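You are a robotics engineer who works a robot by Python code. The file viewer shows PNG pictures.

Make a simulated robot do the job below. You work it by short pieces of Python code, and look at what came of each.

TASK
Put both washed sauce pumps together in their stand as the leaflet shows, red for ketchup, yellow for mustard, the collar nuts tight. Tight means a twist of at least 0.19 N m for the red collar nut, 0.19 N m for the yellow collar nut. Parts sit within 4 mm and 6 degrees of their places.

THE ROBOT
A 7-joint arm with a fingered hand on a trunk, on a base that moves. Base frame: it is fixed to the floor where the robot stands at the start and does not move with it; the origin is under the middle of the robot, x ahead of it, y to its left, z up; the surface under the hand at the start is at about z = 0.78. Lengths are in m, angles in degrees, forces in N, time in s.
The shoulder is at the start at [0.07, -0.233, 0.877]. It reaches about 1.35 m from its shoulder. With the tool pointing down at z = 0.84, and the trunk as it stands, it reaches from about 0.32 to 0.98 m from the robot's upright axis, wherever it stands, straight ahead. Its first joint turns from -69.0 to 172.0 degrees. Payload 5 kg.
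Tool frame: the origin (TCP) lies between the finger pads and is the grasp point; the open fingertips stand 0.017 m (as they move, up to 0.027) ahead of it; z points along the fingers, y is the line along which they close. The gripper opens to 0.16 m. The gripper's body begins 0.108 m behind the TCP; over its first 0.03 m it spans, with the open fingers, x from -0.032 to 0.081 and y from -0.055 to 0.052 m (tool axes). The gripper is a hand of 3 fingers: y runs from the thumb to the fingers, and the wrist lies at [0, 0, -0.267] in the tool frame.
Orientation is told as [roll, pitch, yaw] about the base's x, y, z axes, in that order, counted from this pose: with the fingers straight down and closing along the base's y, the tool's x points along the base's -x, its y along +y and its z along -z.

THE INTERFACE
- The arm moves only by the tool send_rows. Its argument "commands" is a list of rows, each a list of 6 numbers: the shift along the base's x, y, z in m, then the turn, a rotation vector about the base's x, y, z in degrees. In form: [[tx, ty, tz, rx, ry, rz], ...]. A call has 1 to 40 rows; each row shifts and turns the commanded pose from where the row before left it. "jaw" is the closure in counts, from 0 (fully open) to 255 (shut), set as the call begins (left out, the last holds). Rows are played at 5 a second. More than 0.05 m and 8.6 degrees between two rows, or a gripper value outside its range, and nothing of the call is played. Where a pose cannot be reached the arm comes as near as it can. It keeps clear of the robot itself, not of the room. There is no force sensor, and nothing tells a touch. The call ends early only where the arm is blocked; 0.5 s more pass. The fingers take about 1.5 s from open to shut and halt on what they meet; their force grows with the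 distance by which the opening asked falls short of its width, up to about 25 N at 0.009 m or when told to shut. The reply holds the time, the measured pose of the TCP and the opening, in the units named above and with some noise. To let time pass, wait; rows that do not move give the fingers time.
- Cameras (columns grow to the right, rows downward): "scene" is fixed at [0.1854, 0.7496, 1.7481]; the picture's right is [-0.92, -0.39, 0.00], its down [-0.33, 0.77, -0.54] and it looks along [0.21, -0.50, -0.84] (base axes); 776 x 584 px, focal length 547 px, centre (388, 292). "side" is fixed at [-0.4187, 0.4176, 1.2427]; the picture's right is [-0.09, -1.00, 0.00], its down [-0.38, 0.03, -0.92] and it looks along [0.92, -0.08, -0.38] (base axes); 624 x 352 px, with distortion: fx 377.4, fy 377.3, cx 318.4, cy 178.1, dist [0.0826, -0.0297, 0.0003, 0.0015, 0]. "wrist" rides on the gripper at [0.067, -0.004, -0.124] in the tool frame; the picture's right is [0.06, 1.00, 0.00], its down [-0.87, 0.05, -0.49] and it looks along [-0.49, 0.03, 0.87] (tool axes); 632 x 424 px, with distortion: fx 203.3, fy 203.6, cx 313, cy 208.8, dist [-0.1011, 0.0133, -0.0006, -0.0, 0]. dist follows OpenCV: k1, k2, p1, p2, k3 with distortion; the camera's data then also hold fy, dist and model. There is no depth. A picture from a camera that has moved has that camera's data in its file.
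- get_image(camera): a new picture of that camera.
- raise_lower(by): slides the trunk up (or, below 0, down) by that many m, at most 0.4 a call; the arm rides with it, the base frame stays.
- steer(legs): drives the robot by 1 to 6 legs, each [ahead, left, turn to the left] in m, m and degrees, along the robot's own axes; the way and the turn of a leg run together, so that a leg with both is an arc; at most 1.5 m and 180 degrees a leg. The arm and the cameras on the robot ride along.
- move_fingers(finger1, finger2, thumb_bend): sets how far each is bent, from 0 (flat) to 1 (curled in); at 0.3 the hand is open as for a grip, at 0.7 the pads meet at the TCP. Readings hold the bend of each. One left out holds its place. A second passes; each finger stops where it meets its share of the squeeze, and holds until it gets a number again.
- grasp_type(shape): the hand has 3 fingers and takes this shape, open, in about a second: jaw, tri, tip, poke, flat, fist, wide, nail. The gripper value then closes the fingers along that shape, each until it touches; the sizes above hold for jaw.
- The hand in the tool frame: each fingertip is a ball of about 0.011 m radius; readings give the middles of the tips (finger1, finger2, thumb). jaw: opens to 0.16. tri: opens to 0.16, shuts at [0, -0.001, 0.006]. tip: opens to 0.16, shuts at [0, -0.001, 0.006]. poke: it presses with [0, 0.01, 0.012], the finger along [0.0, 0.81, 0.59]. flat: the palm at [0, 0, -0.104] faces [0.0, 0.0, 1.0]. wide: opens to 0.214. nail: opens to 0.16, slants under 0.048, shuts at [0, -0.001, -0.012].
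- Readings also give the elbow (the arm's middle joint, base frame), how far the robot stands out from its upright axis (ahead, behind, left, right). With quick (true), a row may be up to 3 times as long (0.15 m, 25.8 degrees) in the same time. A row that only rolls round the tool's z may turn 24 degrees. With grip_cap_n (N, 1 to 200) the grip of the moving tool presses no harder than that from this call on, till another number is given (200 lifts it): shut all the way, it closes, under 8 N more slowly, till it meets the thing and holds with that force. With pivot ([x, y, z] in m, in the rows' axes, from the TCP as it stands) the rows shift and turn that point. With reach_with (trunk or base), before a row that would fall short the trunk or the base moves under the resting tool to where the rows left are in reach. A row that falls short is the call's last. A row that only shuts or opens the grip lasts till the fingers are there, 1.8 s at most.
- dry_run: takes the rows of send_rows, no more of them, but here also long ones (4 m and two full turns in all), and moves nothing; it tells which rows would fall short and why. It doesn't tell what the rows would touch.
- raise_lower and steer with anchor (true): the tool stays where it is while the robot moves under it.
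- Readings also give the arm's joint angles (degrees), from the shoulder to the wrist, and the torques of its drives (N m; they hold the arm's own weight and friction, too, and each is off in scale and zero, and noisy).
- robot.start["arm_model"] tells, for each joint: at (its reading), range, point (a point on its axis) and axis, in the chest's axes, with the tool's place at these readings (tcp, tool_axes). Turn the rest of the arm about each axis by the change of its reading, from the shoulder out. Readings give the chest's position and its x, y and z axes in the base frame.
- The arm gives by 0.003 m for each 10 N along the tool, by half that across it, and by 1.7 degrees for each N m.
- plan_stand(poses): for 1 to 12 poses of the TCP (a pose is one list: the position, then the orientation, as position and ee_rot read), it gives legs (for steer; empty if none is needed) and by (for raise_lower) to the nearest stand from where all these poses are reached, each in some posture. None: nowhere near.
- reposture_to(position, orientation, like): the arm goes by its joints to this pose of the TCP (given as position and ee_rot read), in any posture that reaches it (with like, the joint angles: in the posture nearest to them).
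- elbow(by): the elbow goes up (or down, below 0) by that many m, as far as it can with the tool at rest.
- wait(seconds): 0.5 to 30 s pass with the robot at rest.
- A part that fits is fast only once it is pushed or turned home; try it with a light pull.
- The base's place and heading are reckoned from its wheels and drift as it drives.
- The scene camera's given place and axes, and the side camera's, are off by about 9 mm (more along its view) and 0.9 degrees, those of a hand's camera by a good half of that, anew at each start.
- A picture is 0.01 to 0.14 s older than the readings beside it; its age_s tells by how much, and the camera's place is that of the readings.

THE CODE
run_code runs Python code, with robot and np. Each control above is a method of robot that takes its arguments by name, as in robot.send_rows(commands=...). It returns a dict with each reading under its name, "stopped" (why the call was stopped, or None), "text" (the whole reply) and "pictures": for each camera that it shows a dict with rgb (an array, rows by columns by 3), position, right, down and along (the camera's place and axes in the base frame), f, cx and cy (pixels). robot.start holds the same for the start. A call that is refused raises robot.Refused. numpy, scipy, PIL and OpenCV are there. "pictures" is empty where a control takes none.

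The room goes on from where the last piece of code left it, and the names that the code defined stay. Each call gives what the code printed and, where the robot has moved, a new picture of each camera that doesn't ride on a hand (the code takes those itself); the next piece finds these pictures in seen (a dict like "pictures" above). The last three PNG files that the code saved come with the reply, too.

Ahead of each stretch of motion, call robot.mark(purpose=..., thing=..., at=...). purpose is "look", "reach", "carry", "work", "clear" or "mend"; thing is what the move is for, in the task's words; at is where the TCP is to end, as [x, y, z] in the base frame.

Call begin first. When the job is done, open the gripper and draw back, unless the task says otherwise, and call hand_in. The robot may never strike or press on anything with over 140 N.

Request:
begin()

```text
The code runs in /workdir/runs/start0.
t: 0.0
position: [0.2065, 0.4337, 1.2024]
ee_rot: [-0.1, 0.1, 0.0]
grip_width: 0.1603
shape: jaw
bend: [0.3, 0.3, 0.3]
fingertips: [[0.0153, 0.0898, 0.0071], [-0.0146, 0.0899, 0.0064], [0.0002, -0.092, 0.0047]]
joint angles: [169.5, -16.6, -103.2, 67.9, 61.2, 97.5, -131.7]
joint torques: [8.35, 48.87, 3.96, -21.98, 0.0, 0.32, 0.22]
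elbow: [0.1757, -0.0372, 1.3938]
trunk travel left (down, up): [-0.267, 0.673]
robot x, y, heading: [-0.0018, -0.0019, 0.0]
stands out: [0.346, 0.28, 0.536, 0.319]
chest position: [0.0008, 0.0008, 0.8775]
chest axes: [[1.0, 0.0, -0.0016], [0.0, 1.0, -0.0003], [0.0016, 0.0003, 1.0]]
at 0 s; pictures: scene, side
```

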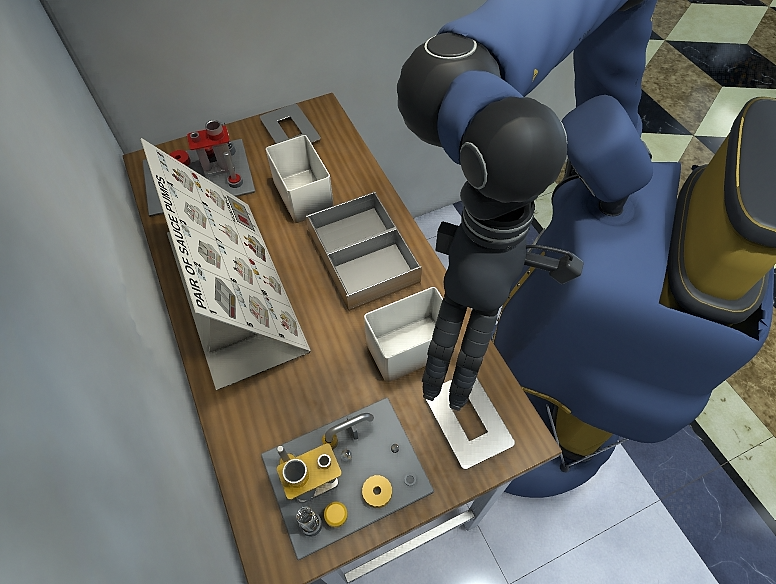

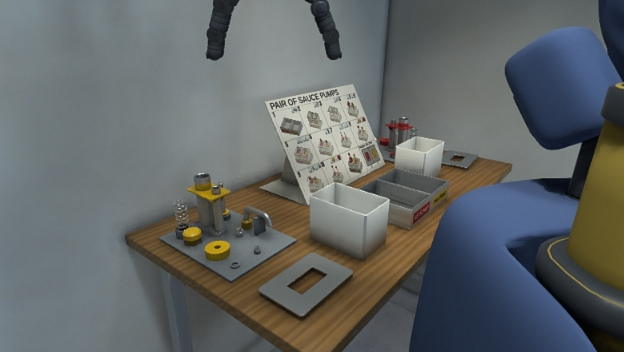

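```python
import cv2, json
from PIL import Image
print(robot.start.keys())
print({k:v for k,v in robot.start.items() if k not in('pictures',)})
def save(a,name,crop=None,s=1):
    if crop is not None:
        x0,y0,x1,y1=crop; a=a[y0:y1,x0:x1]
    if s!=1: a=cv2.resize(a,None,fx=s,fy=s,interpolation=cv2.INTER_CUBIC)
    Image.fromarray(np.clip(a,0,255).astype(np.uint8)).save(name)
w=robot.get_image(camera='wrist')
print(w.keys()); 
for k,p in w['pictures'].items(): print(k,{a:b for a,b in p.items() if a!='rgb'})
save(w['pictures']['wrist']['rgb'],'w.png',s=2)
def avg(cam,n=8):
    ps=[robot.get_image(camera=cam)['pictures'][cam] for i in range(n)]
    p=dict(ps[-1]); p['rgb']=np.mean([q['rgb'].astype(np.float32) for q in ps],0); return p
S0=avg('scene'); D0=avg('side')
save(S0['rgb'],'s.png',(120,80,380,400),4)
save(D0['rgb'],'d.png',(120,70,520,330),4)
```

```text
dict_keys(['stopped', 'text', 't', 'position', 'ee_rot', 'grip_width', 'shape', 'bend', 'fingertips', 'joint angles', 'joint torques', 'elbow', 'trunk travel left (down, up)', 'robot x, y, heading', 'stands out', 'chest position', 'chest axes', 'pictures', 'arm_model'])
{'stopped': None, 'text': 't: 0.0\nposition: [0.2065, 0.4337, 1.2024]\nee_rot: [-0.1, 0.1, 0.0]\ngrip_width: 0.1603\nshape: jaw\nbend: [0.3, 0.3, 0.3]\nfingertips: [[0.0153, 0.0898, 0.0071], [-0.0146, 0.0899, 0.0064], [0.0002, -0.092, 0.0047]]\njoint angles: [169.5, -16.6, -103.2, 67.9, 61.2, 97.5, -131.7]\njoint torques: [8.35, 48.87, 3.96, -21.98, 0.0, 0.32, 0.22]\nelbow: [0.1757, -0.0372, 1.3938]\ntrunk travel left (down, up): [-0.267, 0.673]\nrobot x, y, heading: [-0.0018, -0.0019, 0.0]\nstands out: [0.346, 0.28, 0.536, 0.319]\nchest position: [0.0008, 0.0008, 0.8775]\nchest axes: [[1.0, 0.0, -0.0016], [0.0, 1.0, -0.0003], [0.0016, 0.0003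, 1.0]]', 't': 0.0, 'position': [0.2065, 0.4337, 1.2024], 'ee_rot': [-0.1, 0.1, 0.0], 'grip_width': 0.1603, 'shape': 'jaw', 'bend': [0.3, 0.3, 0.3], 'fingertips': [[0.0153, 0.0898, 0.0071], [-0.0146, 0.0899, 0.0064], [0.0002, -0.092, 0.0047]], 'joint angles': [169.5, -16.6, -103.2, 67.9, 61.2, 97.5, -131.7], 'joint torques': [8.35, 48.87, 3.96, -21.98, 0.0, 0.32, 0.22], 'elbow': [0.1757, -0.0372, 1.3938], 'trunk travel left (down, up)': [-0.267, 0.673], 'robot x, y, heading': [-0.0018, -0.0019, 0.0], 'stands out': [0.346, 0.28, 0.536, 0.319], 'chest position': [0.0008, 0.0008, 0.8775], 'chest axes': [[1.0, 0.0, -0.0016], [0.0, 1.0, -0.0003], [0.0016, 0.0003, 1.0]], 'arm_model': {'at': [169.46, -16.58, -103.17, 67.89, 61.24, 97.49, -131.68], 'range': [[-66.0, 170.0], [-23.0, 147.0], [-147.0, 147.0], [2.0, 144.0], [-84.0, 84.0], [-115.0, 115.0], [-172.0, 172.0]], 'point': [[0.0686, -0.1456, 0.0006], [0.0686, -0.2335, 0.0006], [0.0979, -0.1855, 0.1594], [0.1727, -0.0383, 0.5181], [0.2723, 0.3707, 0.5825], [0.2025, 0.4328, 0.5947], [0.2026, 0.4328, 0.5397]], 'axis': [[0.0, -1.0, -0.0003], [0.9834, 0.0001, -0.1813], [0.1738, 0.285, 0.9426], [-0.9693, 0.2184, 0.1127], [0.0956, -0.0872, 0.9916], [-0.6648, -0.747, -0.0016], [0.0018, 0.0005, -1.0]], 'slides': [False, False, False, False, False, False, False], 'tcp': [0.203, 0.433, 0.3279], 'tool_axes': [[-1.0, -0.0002, -0.0018], [-0.0002, 1.0, 0.0005], [0.0018, 0.0005, -1.0]]}}
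dict_keys(['stopped', 'text', 'taken', 'pictures'])
wrist {'position': array([0.141 , 0.4291, 1.327 ]), 'right': array([-6.120e-02,  9.981e-01,  1.000e-04]), 'down': array([0.8704, 0.0533, 0.4896]), 'along': array([ 0.4886,  0.0301, -0.872 ]), 'f': 203.3, 'cx': 313.0, 'cy': 208.8, 'fy': 203.6, 'dist': array([-0.1011,  0.0133, -0.0006, -0.    ,  0.    ]), 'model': 'radial', 'age_s': 0.027}
at 0 s; pictures: w.png, s.png, d.png
```

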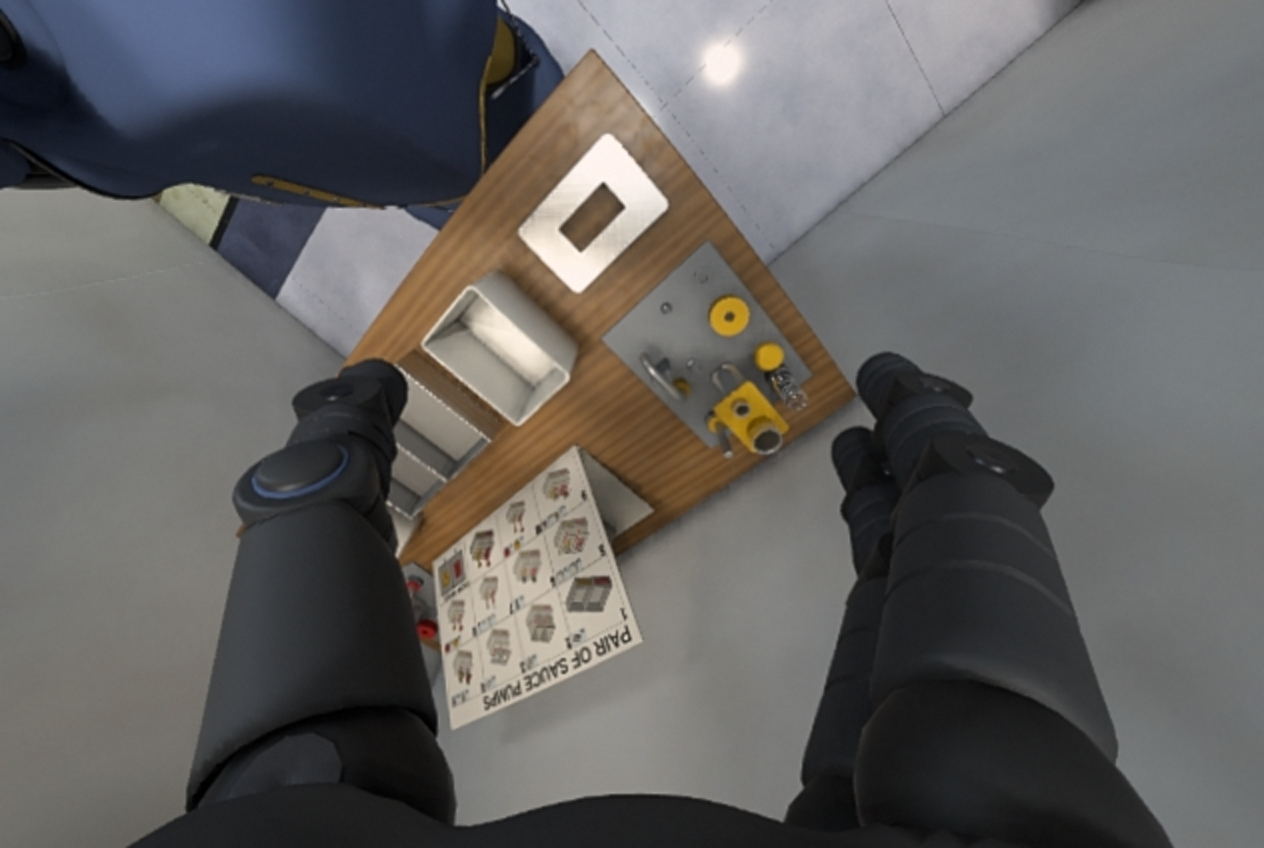

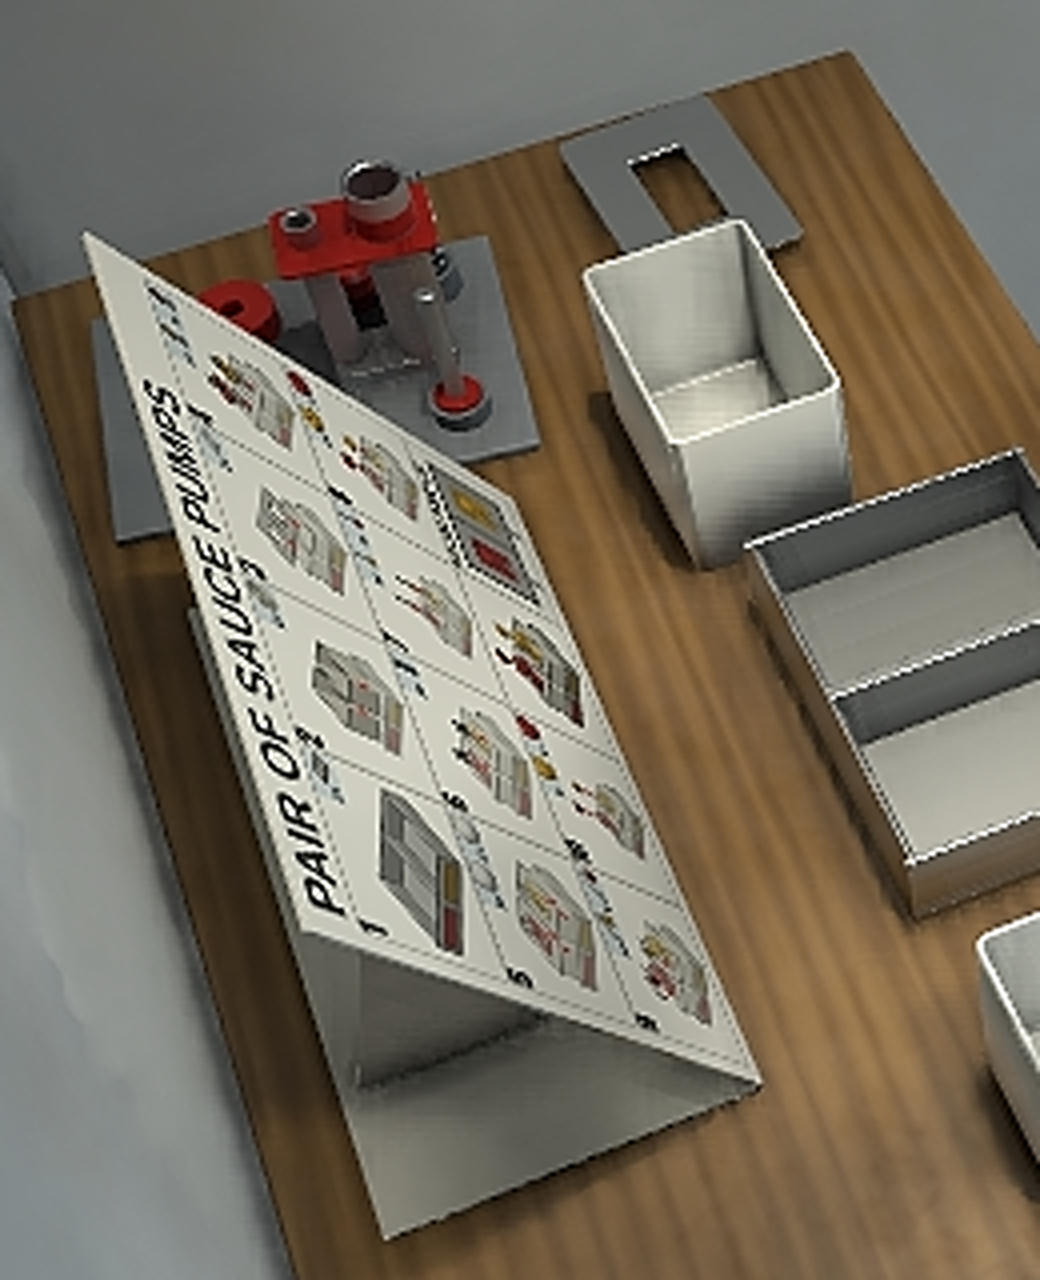

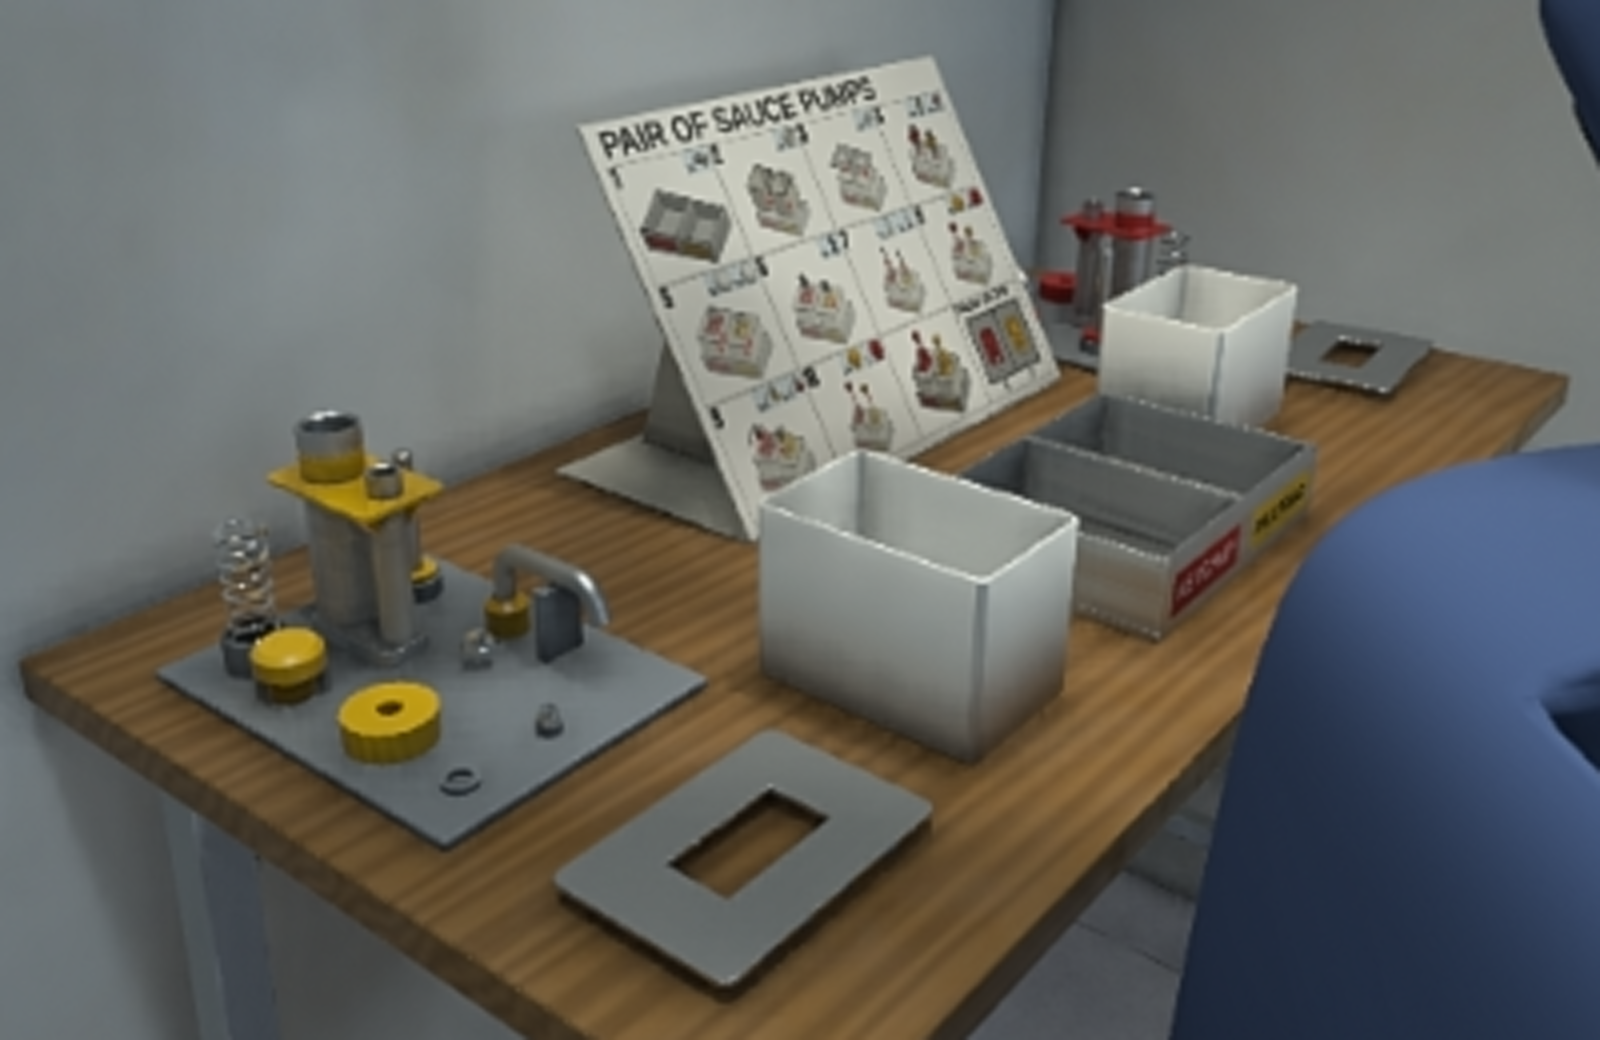

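```python
from scipy.spatial.transform import Rotation as Rot
from scipy.optimize import least_squares
np.set_printoptions(precision=4,suppress=True,linewidth=160)
W0=avg('wrist')
def Kof(p): return np.array([[p['f'],0,p['cx']],[0,p.get('fy',p['f']),p['cy']],[0,0,1.]])
def Rof(p): return np.array([p['right'],p['down'],p['along']],float)
def dof(p): return np.array(p.get('dist',np.zeros(5)),float)
def ray(p,uv):
    uv=np.array(uv,float).reshape(-1,1,2)
    n=cv2.undistortPointsIter(uv,Kof(p),dof(p),None,None,(3,50,1e-9)).reshape(-1,2)
    d=np.c_[n,np.ones(len(n))]@Rof(p)
    return d/np.linalg.norm(d,axis=1)[:,None]
def onz(p,uv,z):
    d=ray(p,uv); o=np.array(p['position'])
    r=o+d*((z-o[2])/d[:,2])[:,None]
    return r[0] if np.ndim(uv)==1 else r
def proj(p,X):
    X=np.array(X,float); Y=(X.reshape(-1,3)-p['position'])@Rof(p).T
    x=Y[:,0]/Y[:,2]; y=Y[:,1]/Y[:,2]; k1,k2,p1,p2,k3=dof(p)
    r2=x*x+y*y; c=1+k1*r2+k2*r2*r2+k3*r2**3
    xd=x*c+2*p1*x*y+p2*(r2+2*x*x); yd=y*c+p1*(r2+2*y*y)+2*p2*x*y
    K=Kof(p); r=np.c_[K[0,0]*xd+K[0,2],K[1,1]*yd+K[1,2]]
    return r[0] if X.ndim==1 else r
def tri(obs):
    A=np.zeros((3,3)); b=np.zeros(3); L=[]
    for p,uv in obs:
        d=ray(p,uv)[0]; M=np.eye(3)-np.outer(d,d); A+=M; b+=M@p['position']; L.append((M,p['position']))
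    X=np.linalg.solve(A,b)
    return X,[round(float(np.linalg.norm(M@(X-o))),4) for M,o in L]
print({k:v for k,v in S0.items() if k!='rgb'}); print({k:v for k,v in D0.items() if k!='rgb'})
print('table',onz(S0,[[333,93],[123,154],[560,455],[250,584]],.78))
print('table w',onz(W0,[[296,24],[428,199]],.78))
print('table d',onz(D0,[[125,236],[511,163]],.78))
print(tri([(S0,[560,455]),(W0,[296,24.5])]))
print(tri([(D0,[125,236]),(W0,[428,199])]))
print(tri([(D0,[511.5,163]),(S0,[333,93])]))
print('leaf')
print(tri([(D0,[120+580/4,70+125/4]),(S0,[120+303/4,80+932/4]),(W0,[320,321.5])]))
print(tri([(D0,[120+934/4,70+57/4]),(S0,[120+86/4,80+232/4]),(W0,[225.5,363.5])]))
print(tri([(D0,[120+1060/4,70+378/4]),(S0,[120+512/4,80+497/4])]))
print(tri([(D0,[120+756/4,70+542/4]),(S0,[120+762/4,80+1085/4]),(W0,[288,223])]))
save(S0['rgb'],'s.png',(250,360,530,570),5)
save(W0['rgb'],'w.png',(200,50,430,240),6)
save(D0['rgb'],'d.png',(150,160,310,290),8)
```

```text
{'position': array([0.1854, 0.7496, 1.7481]), 'right': array([-0.9204, -0.3909,  0.    ]), 'down': array([-0.3285,  0.7735, -0.542 ]), 'along': array([ 0.2119, -0.4988, -0.8404]), 'f': 546.7, 'cx': 388.0, 'cy': 292.0, 'age_s': 0.088}
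{'position': array([-0.4187,  0.4176,  1.2427]), 'right': array([-0.0873, -0.9962,  0.    ]), 'down': array([-0.3787,  0.0332, -0.9249]), 'along': array([ 0.9214, -0.0808, -0.3801]), 'f': 377.4, 'cx': 318.4, 'cy': 178.1, 'fy': 377.3, 'dist': array([ 0.0826, -0.0297,  0.0003,  0.0015,  0.    ]), 'model': 'radial', 'age_s': 0.076}
table [[ 0.8238 -0.3659  0.78  ]
 [ 1.2049  0.0553  0.78  ]
 [ 0.0157  0.3717  0.78  ]
 [ 0.4157  0.7607  0.78  ]]
table w [[-0.0079  0.3831  0.78  ]
 [ 0.391   0.8023  0.78  ]]
table d [[ 0.3906  0.7968  0.78  ]
 [ 0.7828 -0.3631  0.78  ]]
(array([0.0173, 0.3907, 0.8376]), [0.0088, 0.0088])
(array([0.39  , 0.7985, 0.7815]), [0.0023, 0.0023])
(array([ 0.8409, -0.3997,  0.7554]), [0.0036, 0.0036])
leaf
(array([0.6138, 0.475 , 1.0439]), [0.0039, 0.0033, 0.001])
(array([0.9356, 0.1787, 1.0322]), [0.0083, 0.007, 0.0047])
(array([0.8365, 0.0678, 0.7684]), [0.0015, 0.0015])
(array([0.5125, 0.3648, 0.777 ]), [0.003, 0.0049, 0.0073])
at 0 s; pictures: s.png, w.png, d.png
```

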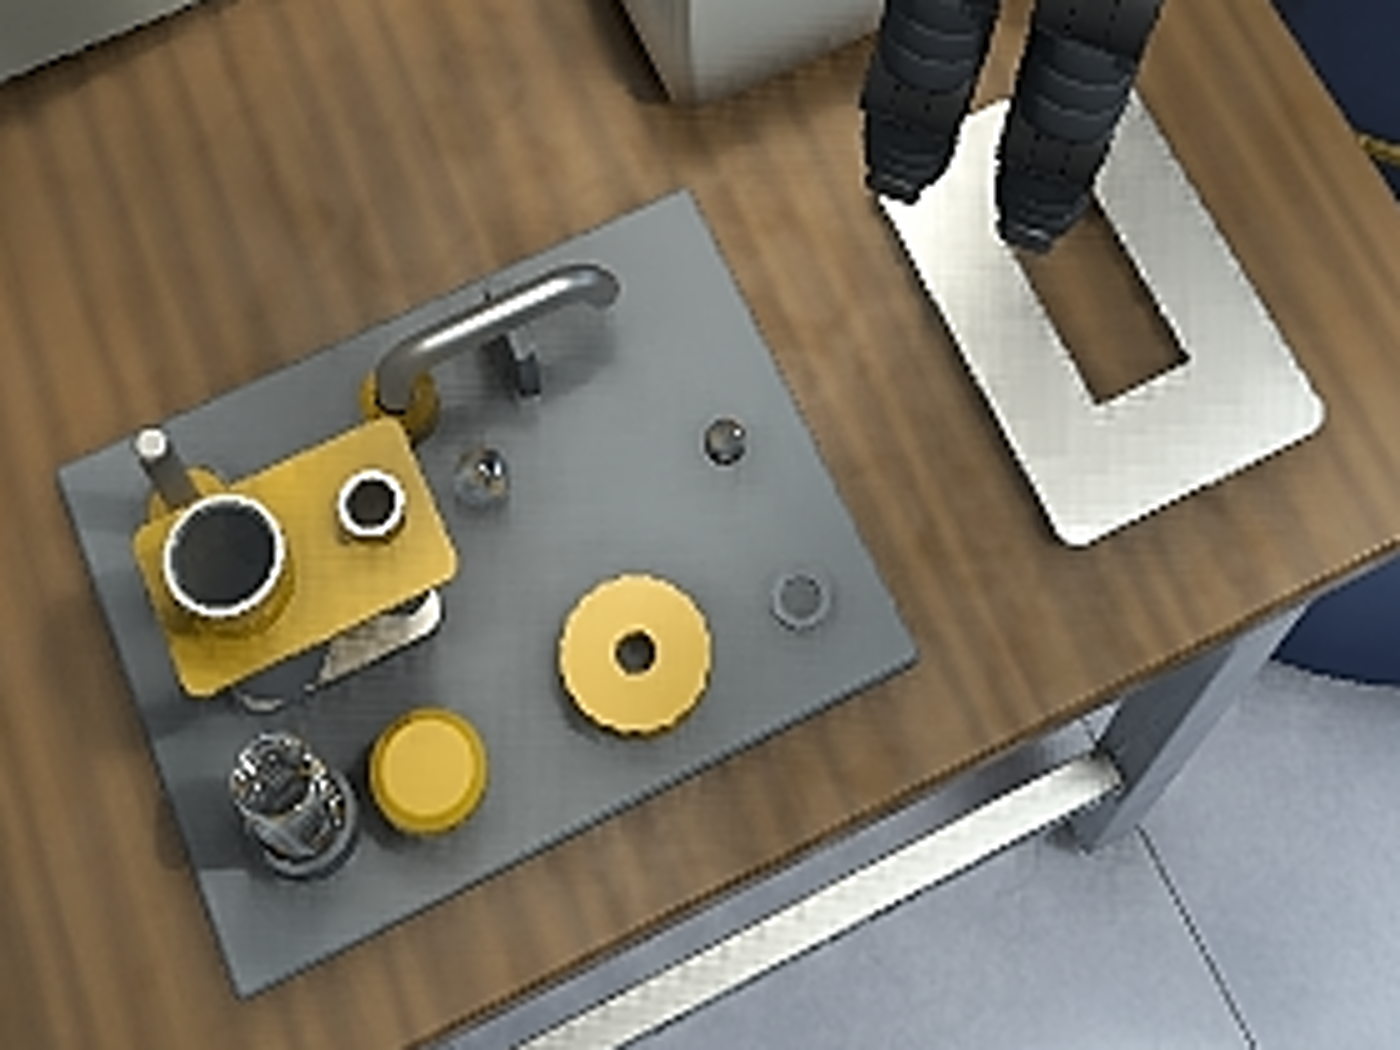

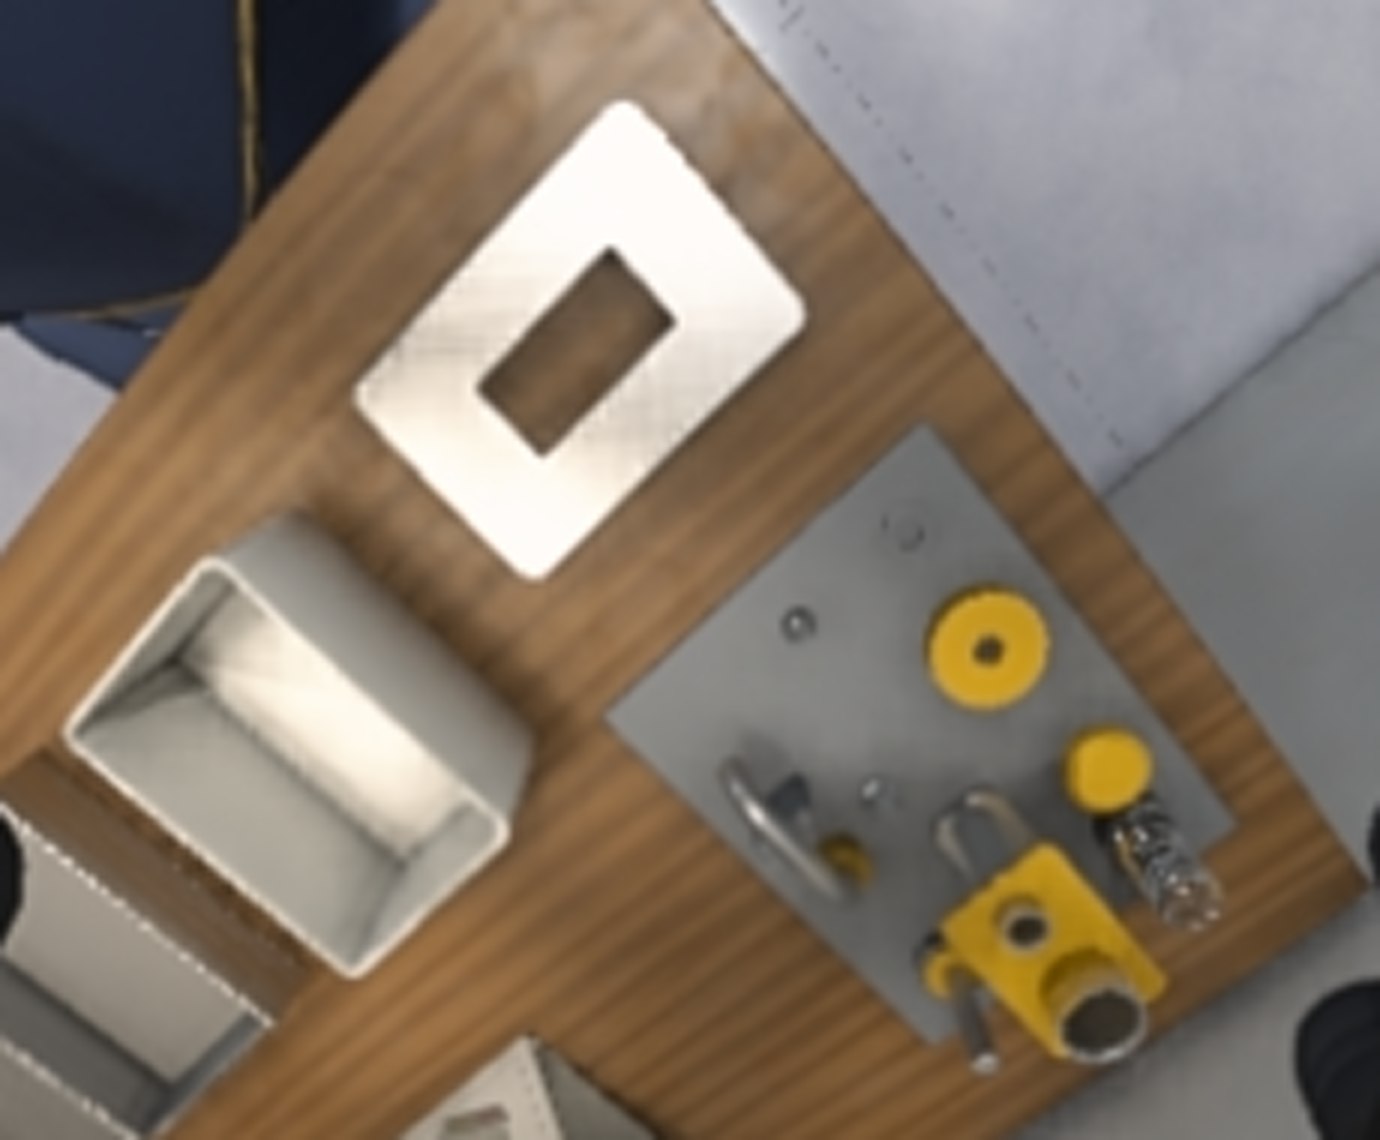

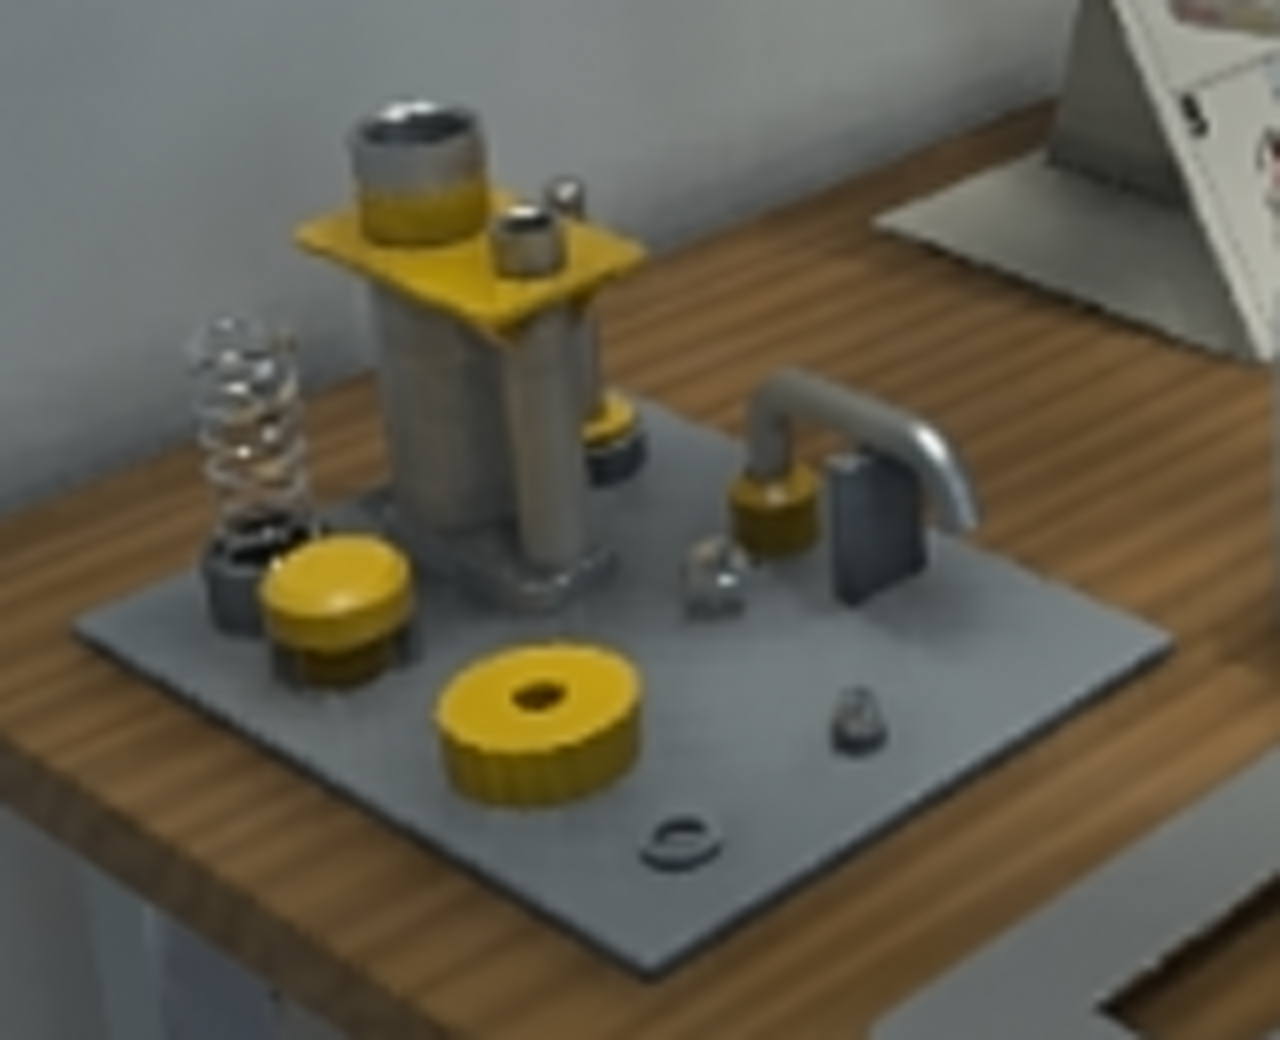

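```python
def rectify(p,quad,W=1400,H=960):
    # quad TL,TR,BR,BL pixels
    n=cv2.undistortPointsIter(np.array(quad,float).reshape(-1,1,2),Kof(p),dof(p),None,None,(3,50,1e-9)).reshape(-1,2)
    Hm=cv2.getPerspectiveTransform(np.float32([[0,0],[W,0],[W,H],[0,H]]),np.float32(n))
    g=np.stack(np.meshgrid(np.arange(W),np.arange(H)),-1).reshape(-1,2).astype(float)
    q=np.c_[g,np.ones(len(g))]@Hm.T
    X=q@Rof(p)+p['position']
    uv=proj(p,X).reshape(H,W,2).astype(np.float32)
    return cv2.remap(np.float32(p['rgb']),uv[...,0],uv[...,1],cv2.INTER_CUBIC)
D1=avg('side',24); S1=avg('scene',24)
save(rectify(D1,[[120+580/4-.4,70+125/4-.4],[120+934/4-.4,70+57/4-.4],[120+1060/4-.4,70+378/4-.4],[120+756/4-.4,70+542/4-.4]])*1.3,'d.png')
save(rectify(S1,[[120+303/4-.4,80+932/4-.4],[120+86/4-.4,80+232/4-.4],[120+512/4-.4,80+497/4-.4],[120+762/4-.4,80+1085/4-.4]])*1.2,'s.png')
```

```text
at 0 s; pictures: d.png, s.png
```

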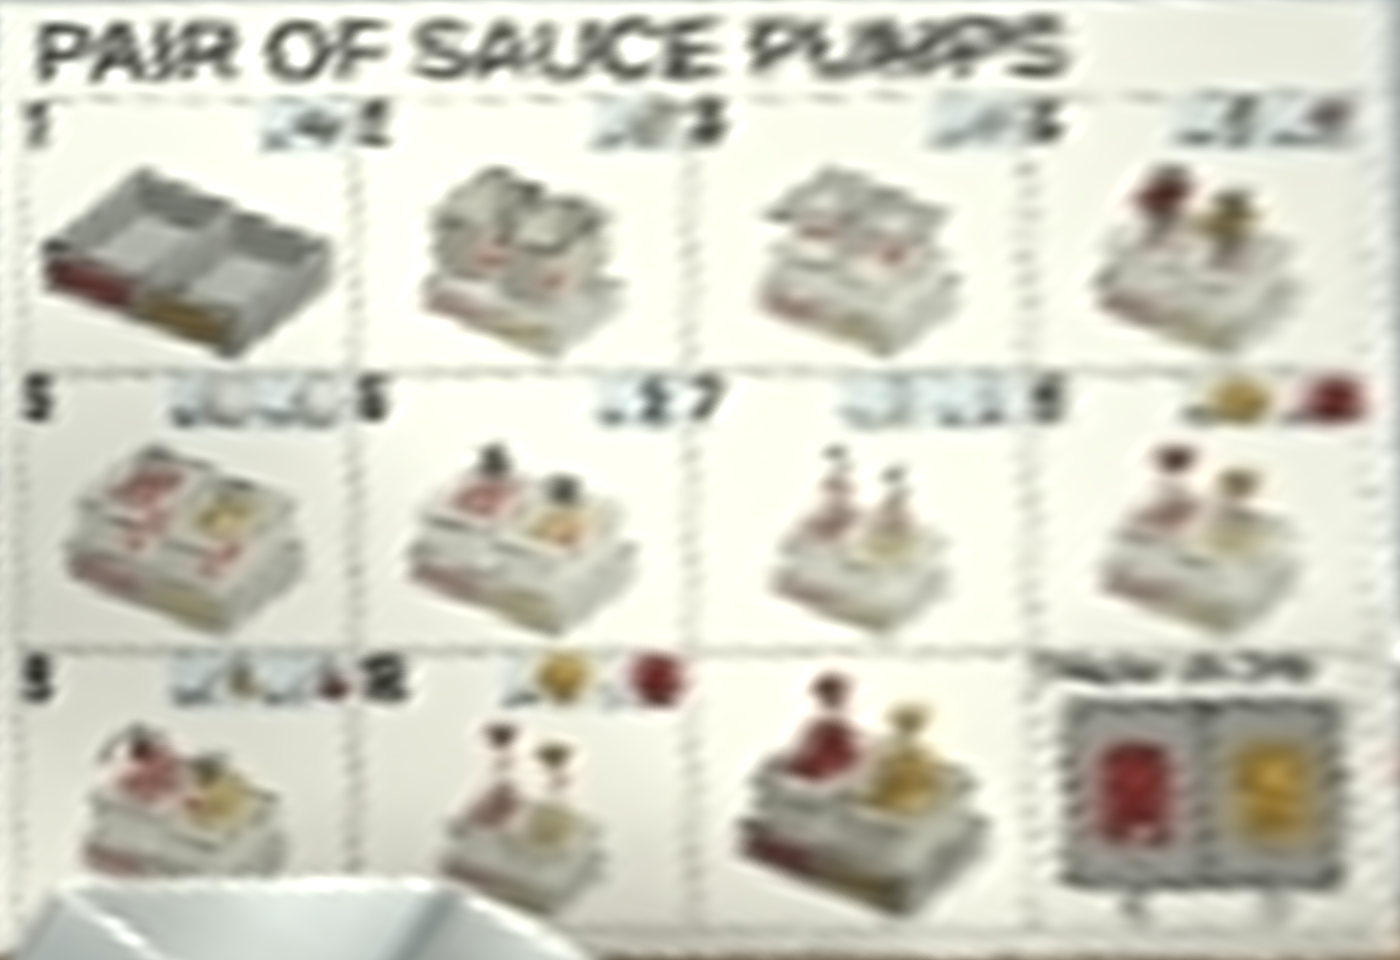

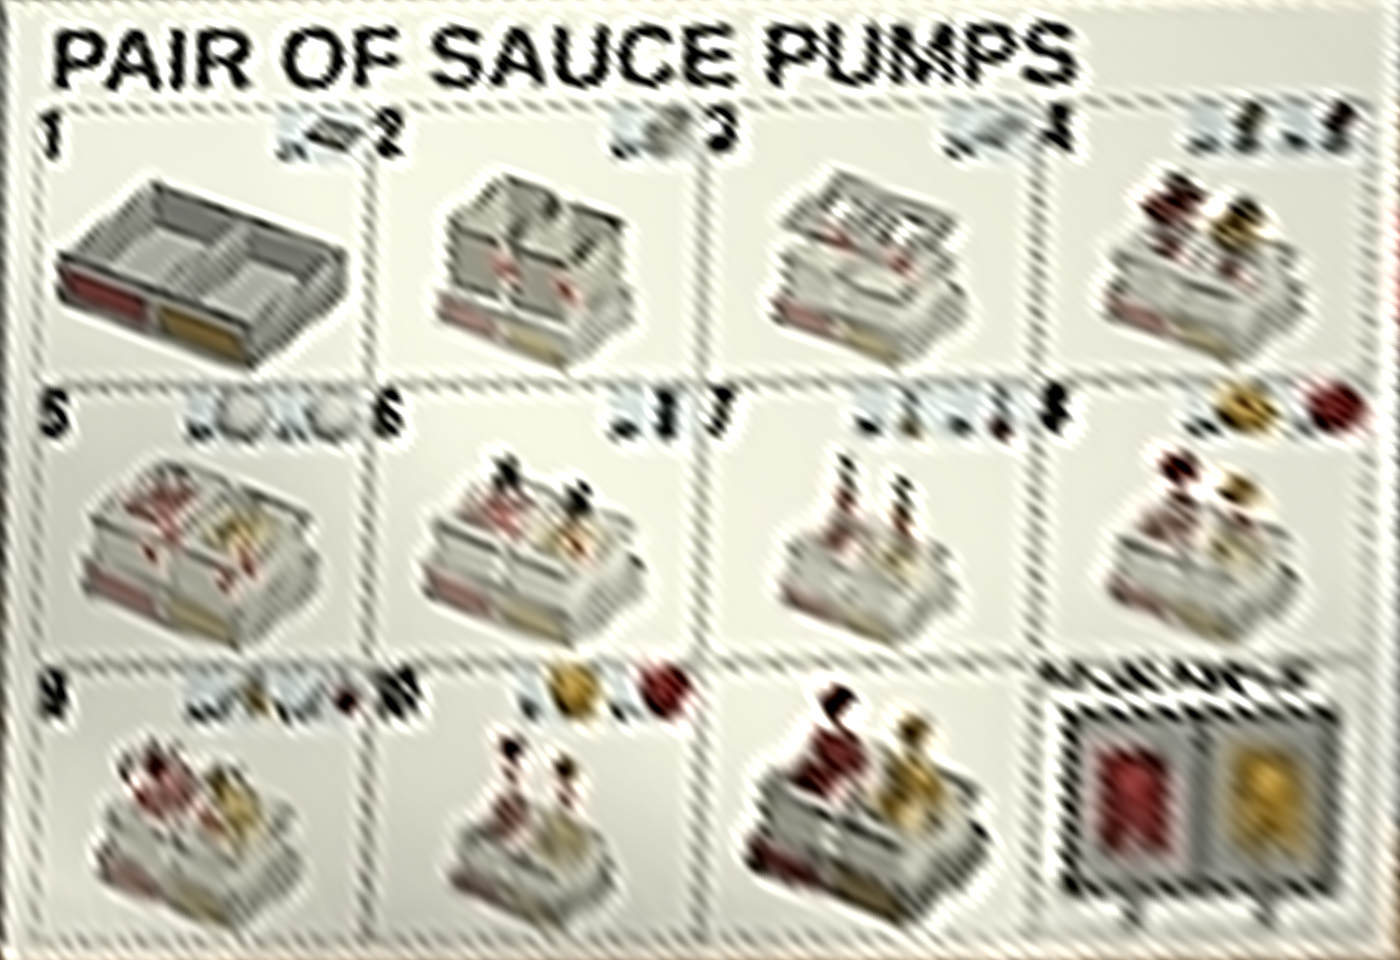

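```python
TH=47.5
def Rz(a): return Rot.from_euler('z',a,degrees=True).as_matrix()
RT=Rz(TH)
def B(u,v=None,z=None):
    q=np.array(u if v is None else [u,v,z],float); return q@RT.T
def T(X): return np.array(X,float)@RT
def ortho(p,z,u0,u1,v0,v1,res=0.001):
    # image up = +u, left=+v
    us=np.arange(u1,u0,-res); vs=np.arange(v1,v0,-res)
    V,U=np.meshgrid(vs,us)
    X=B(np.c_[U.ravel(),V.ravel(),np.full(U.size,z)])
    uv=proj(p,X).reshape(U.shape+(2,)).astype(np.float32)
    return cv2.remap(np.float32(p['rgb']),uv[...,0],uv[...,1],cv2.INTER_CUBIC)
def grid(im,u0,u1,v0,v1,res,step):
    im=np.clip(im,0,255).astype(np.uint8).copy()
    for u in np.arange(np.ceil(u0/step)*step,u1,step):
        y=int(round((u1-u)/res)); cv2.line(im,(0,y),(14,y),(0,255,0),1); cv2.putText(im,'%.3f'%u,(16,y+4),0,.4,(0,255,0),1)
        for v in np.arange(np.ceil(v0/step)*step,v1,step):
            x=int(round((v1-v)/res)); cv2.drawMarker(im,(x,y),(0,255,0),cv2.MARKER_CROSS,5,1)
    for v in np.arange(np.ceil(v0/step)*step,v1,step):
        x=int(round((v1-v)/res)); cv2.line(im,(x,0),(x,14),(0,255,0),1); cv2.putText(im,'%.3f'%v,(x-18,26),0,.4,(0,255,0),1)
    return im
a=(0.2,0.95,-0.95,0.35)
save(grid(ortho(S1,.78,*a),*a,.001,.1),'s.png')
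print(T([0.2065,0.4337,1.2024]))
for X in ([0.6138,0.475,1.0439],[0.9356,0.1787,1.0322],[0.8365,0.0678,0.7684],[0.5125,0.3648,0.777]): print(T(X))
print(T([0.07,-0.233,0.877]))
```

```text
[0.4593 0.1408 1.2024]
[ 0.7649 -0.1316  1.0439]
[ 0.7638 -0.5691  1.0322]
[ 0.6151 -0.5709  0.7684]
[ 0.6152 -0.1314  0.777 ]
[-0.1245 -0.209   0.877 ]
at 0 s; pictures: s.png
```

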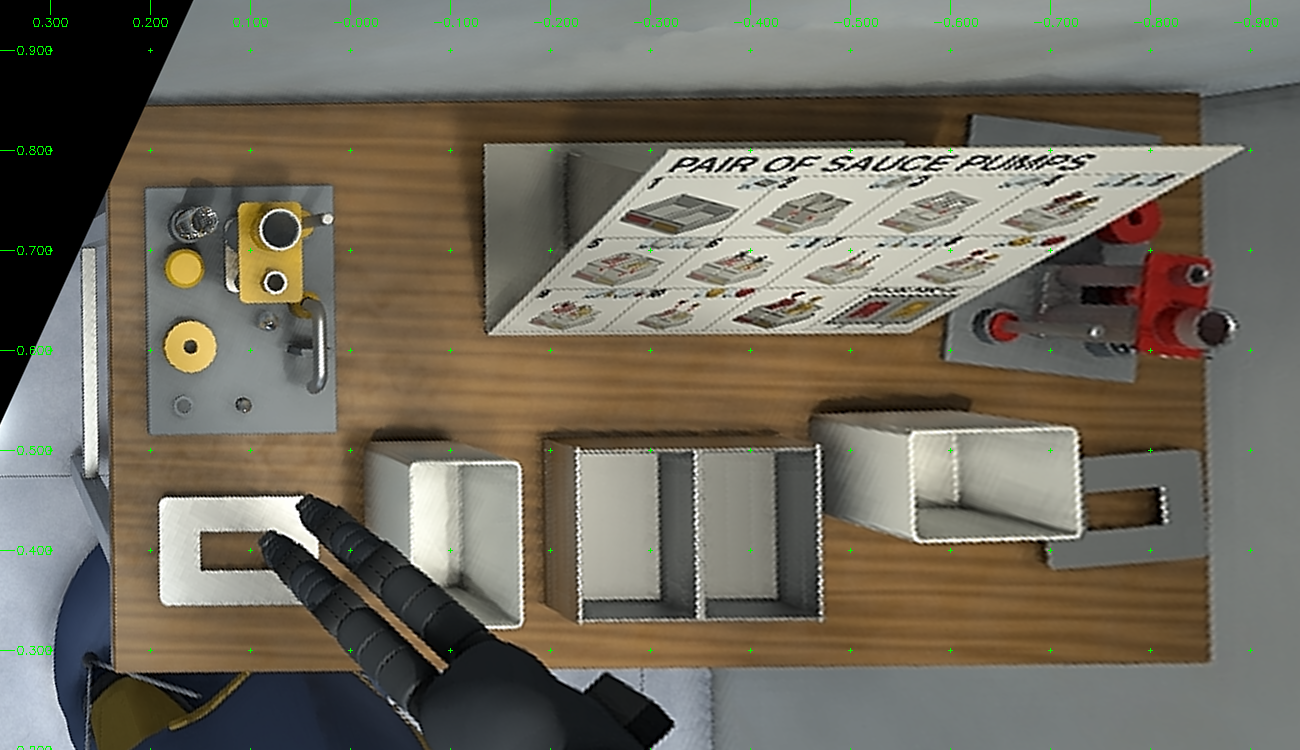

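```python
AM=robot.start['arm_model']
R0=np.diag([-1.,1,-1])
def Rtool(rpy): return Rot.from_euler('xyz',rpy,degrees=True).as_matrix()@R0
def rpy_of(R): return Rot.from_matrix(R@R0).as_euler('xyz',degrees=True)
def Rx(a): return Rot.from_euler('x',a,degrees=True).as_matrix()
def Ry(a): return Rot.from_euler('y',a,degrees=True).as_matrix()
def RD(yaw,tilt=0,roll=0):
    # yaw in the table frame; tilt>0: fingers point forward (away from camera side)
    return Rz(TH+yaw)@Ry(-tilt)@Rx(roll)@R0
LO=np.array(AM['range'])[:,0]; HI=np.array(AM['range'])[:,1]
def fk(q,chest=(0.0008,0.0008,0.8775),pts=False):
    R=np.eye(3); t=np.zeros(3); P=[];A=[]
    for i in range(7):
        a=np.array(AM['axis'][i]); a=a/np.linalg.norm(a); p=np.array(AM['point'][i])
        P.append(R@p+t+chest); A.append(R@a)
        Ri=Rot.from_rotvec(a*np.radians(q[i]-AM['at'][i])).as_matrix()
        t=R@(p-Ri@p)+t; R=R@Ri
    X=R@np.array(AM['tcp'])+t+chest; RR=R@np.array(AM['tool_axes']).T
    return (X,RR,np.array(P),np.array(A)) if pts else (X,RR)
def ik(X,R,q0,chest=(0.0008,0.0008,0.8775),it=120):
    q=np.array(q0,float)
    for k in range(it):
        x,r,P,A=fk(q,chest,True)
        e=np.r_[X-x,0.3*Rot.from_matrix(R@r.T).as_rotvec()]
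        if np.linalg.norm(e)<2e-4: break
        J=np.r_[np.cross(A,x-P).T,0.3*A.T]
        for _ in range(2):
            dq=J.T@np.linalg.solve(J@J.T+1e-4*np.eye(6),e)
            bad=((q<=LO+1e-6)&(dq<0))|((q>=HI-1e-6)&(dq>0))
            if not bad.any(): break
            J[:,bad]=0
        dq=np.degrees(dq); dq*=min(1,15/max(1e-9,abs(dq).max()))
        q=np.clip(q+dq,LO,HI)
    return q,np.linalg.norm(e)
rng=np.random.default_rng(0)
q0=np.array(robot.start['joint angles'])
for name,p in dict(stand=(.43,-.31,.92),ymat=(.66,.12,.82),rmat=(.7,-.7,.82),llid=(.4,.11,.79),rlid=(.44,-.77,.79)).items():
    print(name)
    for yaw in range(-180,180,45):
        best=None
        for k in range(6):
            q,e=ik(B(p),RD(yaw),q0 if k==0 else LO+(HI-LO)*rng.uniform(.2,.8,7))
            if e<1e-3:
                m=np.minimum(q-LO,HI-q).min()
                if best is None or m>best[0]: best=(m,q)
        print('  ',yaw,None if best is None else (round(best[0]),best[1].round(), T(fk(best[1],pts=True)[2][3]).round(2)))
```

```text
stand
   -180 (3, array([ 167.,    4., -131.,  115.,  -24.,   57., -109.]), array([-0.03, -0.33,  1.42]))
   -135 (0, array([ 137.,   14.,  -94.,  111.,  -79.,   46., -172.]), array([ 0.06, -0.55,  1.28]))
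   -90 None
   -45 (8, array([139.,  14., -96., 112., -76.,  46.,  99.]), array([ 0.05, -0.54,  1.29]))
   0 (0, array([134.,  14., -89., 111., -84.,  44.,  52.]), array([ 0.07, -0.57,  1.26]))
   45 (0, array([134.,  14., -89., 111., -84.,  44.,   7.]), array([ 0.07, -0.57,  1.26]))
   90 None
   135 (6, array([ 164.,    5., -128.,  115.,  -29.,   56.,  -66.]), array([-0.03, -0.35,  1.41]))
ymat
   -180 None
   -135 None
   -90 None
   -45 None
   0 None
   45 None
   90 None
   135 None
rmat
   -180 None
   -135 (0, array([ 118.,  -14., -147.,   33.,  -83.,   67.,  123.]), array([ 0.32, -0.47,  1.11]))
   -90 None
   -45 (0, array([ 118.,  -14., -147.,   33.,  -83.,   67.,   33.]), array([ 0.32, -0.47,  1.11]))
   0 (0, array([ 118.,  -14., -147.,   33.,  -83.,   67.,  -12.]), array([ 0.32, -0.47,  1.11]))
   45 (0, array([ 120.,  -12., -147.,   38.,  -76.,   67.,  -50.]), array([ 0.31, -0.47,  1.13]))
   90 (0, array([ 118.,  -14., -147.,   33.,  -83.,   67., -102.]), array([ 0.32, -0.47,  1.11]))
   135 (0, array([ 121.,  -12., -147.,   38.,  -76.,   67., -140.]), array([ 0.31, -0.47,  1.13]))
llid
   -180 (6, array([162., -17., -92., 115., -24.,  44., -67.]), array([ 0.13, -0.19,  1.38]))
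   -135 (6, array([ 164.,  -17.,  -94.,  115.,  -21.,   44., -111.]), array([ 0.12, -0.18,  1.38]))
   -90 (2, array([ 168.,  -18.,  -97.,  116.,  -14.,   45., -153.]), array([ 0.1 , -0.15,  1.39]))
   -45 None
   0 None
   45 (5, array([153., -18., -86., 115., -39.,  42.,  63.]), array([ 0.19, -0.24,  1.35]))
   90 (2, array([137., -21., -76., 113., -64.,  37.,  11.]), array([ 0.28, -0.3 ,  1.26]))
   135 (6, array([158., -17., -89., 115., -31.,  43., -24.]), array([ 0.16, -0.22,  1.36]))
rlid
   -180 (1, array([ 138.,   16., -146.,   86.,  -55.,   47., -165.]), array([ 0.04, -0.59,  1.26]))
   -135 (0, array([ 124.,   26., -118.,   81.,  -84.,   32.,  137.]), array([ 0.02, -0.68,  1.15]))
   -90 (0, array([ 124.,   26., -118.,   81.,  -84.,   32.,   92.]), array([ 0.02, -0.68,  1.15]))
   -45 (1, array([ 125.,   25., -119.,   81.,  -83.,   33.,   47.]), array([ 0.02, -0.67,  1.16]))
   0 (0, array([ 124.,   26., -118.,   81.,  -84.,   32.,    2.]), array([ 0.02, -0.68,  1.16]))
   45 (0, array([136., -23., 144.,  85.,  62.,  44.,  35.]), array([ 0.28, -0.36,  1.24]))
   90 None
   135 (2, array([ 137.,   17., -145.,   86.,  -56.,   47., -121.]), array([ 0.04, -0.59,  1.26]))
at 0 s; pictures: none, as the robot has not moved
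```

```python
def bestik(X,R,dz,n=10,ign7=True):
    ch=np.array([0.0008,0.0008,0.8775+dz]); best=None
    for k in range(n):
        q,e=ik(X,R,LO+(HI-LO)*rng.uniform(.15,.85,7),ch,60)
        if e<1e-3:
            m=np.minimum(q-LO,HI-q)[:6 if ign7 else 7].min()
            if best is None or m>best[0]: best=(m,q,T(fk(q,ch,True)[2][3]))
    return best
for dz in (0.15,0.3,0.4,0.5):
    print(dz)
    for name,p in dict(stand=(.43,-.31,.92),standhi=(.43,-.31,1.1),ymat=(.70,.16,.80),rmat=(.75,-.75,.8),llid=(.4,.11,.79),rlid=(.44,-.77,.79)).items():
        b=bestik(B(p),RD(0),dz,12)
        print('  ',name,None if b is None else (round(b[0]),b[1].round(),b[2].round(2)))
print(robot.plan_stand(poses=[list(B(p))+[0,0,TH] for p in [(.43,-.31,.92),(.43,-.31,1.1),(.70,.16,.80),(.75,-.75,.8),(.4,.11,.79),(.44,-.77,.79)]])['text'])
```

```text
0.15
   stand (1, array([118.,  13., -88., 119., -83.,  28.,  61.]), array([ 0.14, -0.63,  1.29]))
   standhi (0, array([137.,  13., -91., 109., -84.,  47.,  50.]), array([ 0.06, -0.55,  1.43]))
   ymat None
   rmat (0, array([  70.,  -15.,   -6.,   44.,    2., -115., -123.]), array([ 0.34, -0.5 ,  0.88]))
   llid None
   rlid (12, array([ 117.,   27., -123.,   87.,  -72.,   25.,    9.]), array([ 0.02, -0.71,  1.25]))
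0.3
   stand (9, array([111.,  11., -99., 123., -75.,  15.,  65.]), array([ 0.17, -0.64,  1.38]))
   standhi (23, array([ 137.,   12., -105.,  120.,  -61.,   38.,   63.]), array([ 0.07, -0.55,  1.58]))
   ymat None
   rmat (9, array([  67.,  -14.,    5.,   33.,  -42., -105.,  -85.]), array([ 0.32, -0.5 ,  1.  ]))
   llid None
   rlid (3, array([  95.,   31., -102.,   84.,  -81.,    5.,    5.]), array([ 0.02, -0.75,  1.21]))
0.4
   stand (13, array([ 105.,    9., -106.,  122.,  -71.,    6.,   65.]), array([ 0.2 , -0.64,  1.42]))
   standhi (4, array([114.,  13., -92., 122., -80.,  22.,  63.]), array([ 0.15, -0.64,  1.51]))
   ymat None
   rmat (12, array([ 67., -11.,  -4.,  23., -43., -91., -82.]), array([ 0.31, -0.52,  1.1 ]))
   llid None
   rlid (0, array([ 81.,  31., -90.,  79., -84.,  -7.,  -0.]), array([ 0.02, -0.75,  1.2 ]))
0.5
   stand (4, array([  89.,   10., -102.,  118.,  -80.,   -7.,   60.]), array([ 0.21, -0.66,  1.36]))
   standhi (1, array([103.,  12., -92., 123., -83.,  11.,  64.]), array([ 0.19, -0.66,  1.5 ]))
   ymat None
   rmat (5, array([ 69., -12., -11.,   7., -24., -76., -98.]), array([ 0.32, -0.51,  1.22]))
   llid None
   rlid (9, array([ 77.,  29., -96.,  74., -75.,  -8.,  -3.]), array([ 0.03, -0.74,  1.26]))
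legs: [[0.075, 0.0, 0.0], [0.0, 0.0, 30.0]]
by: 0.1
at 0 s; pictures: scene, side
```

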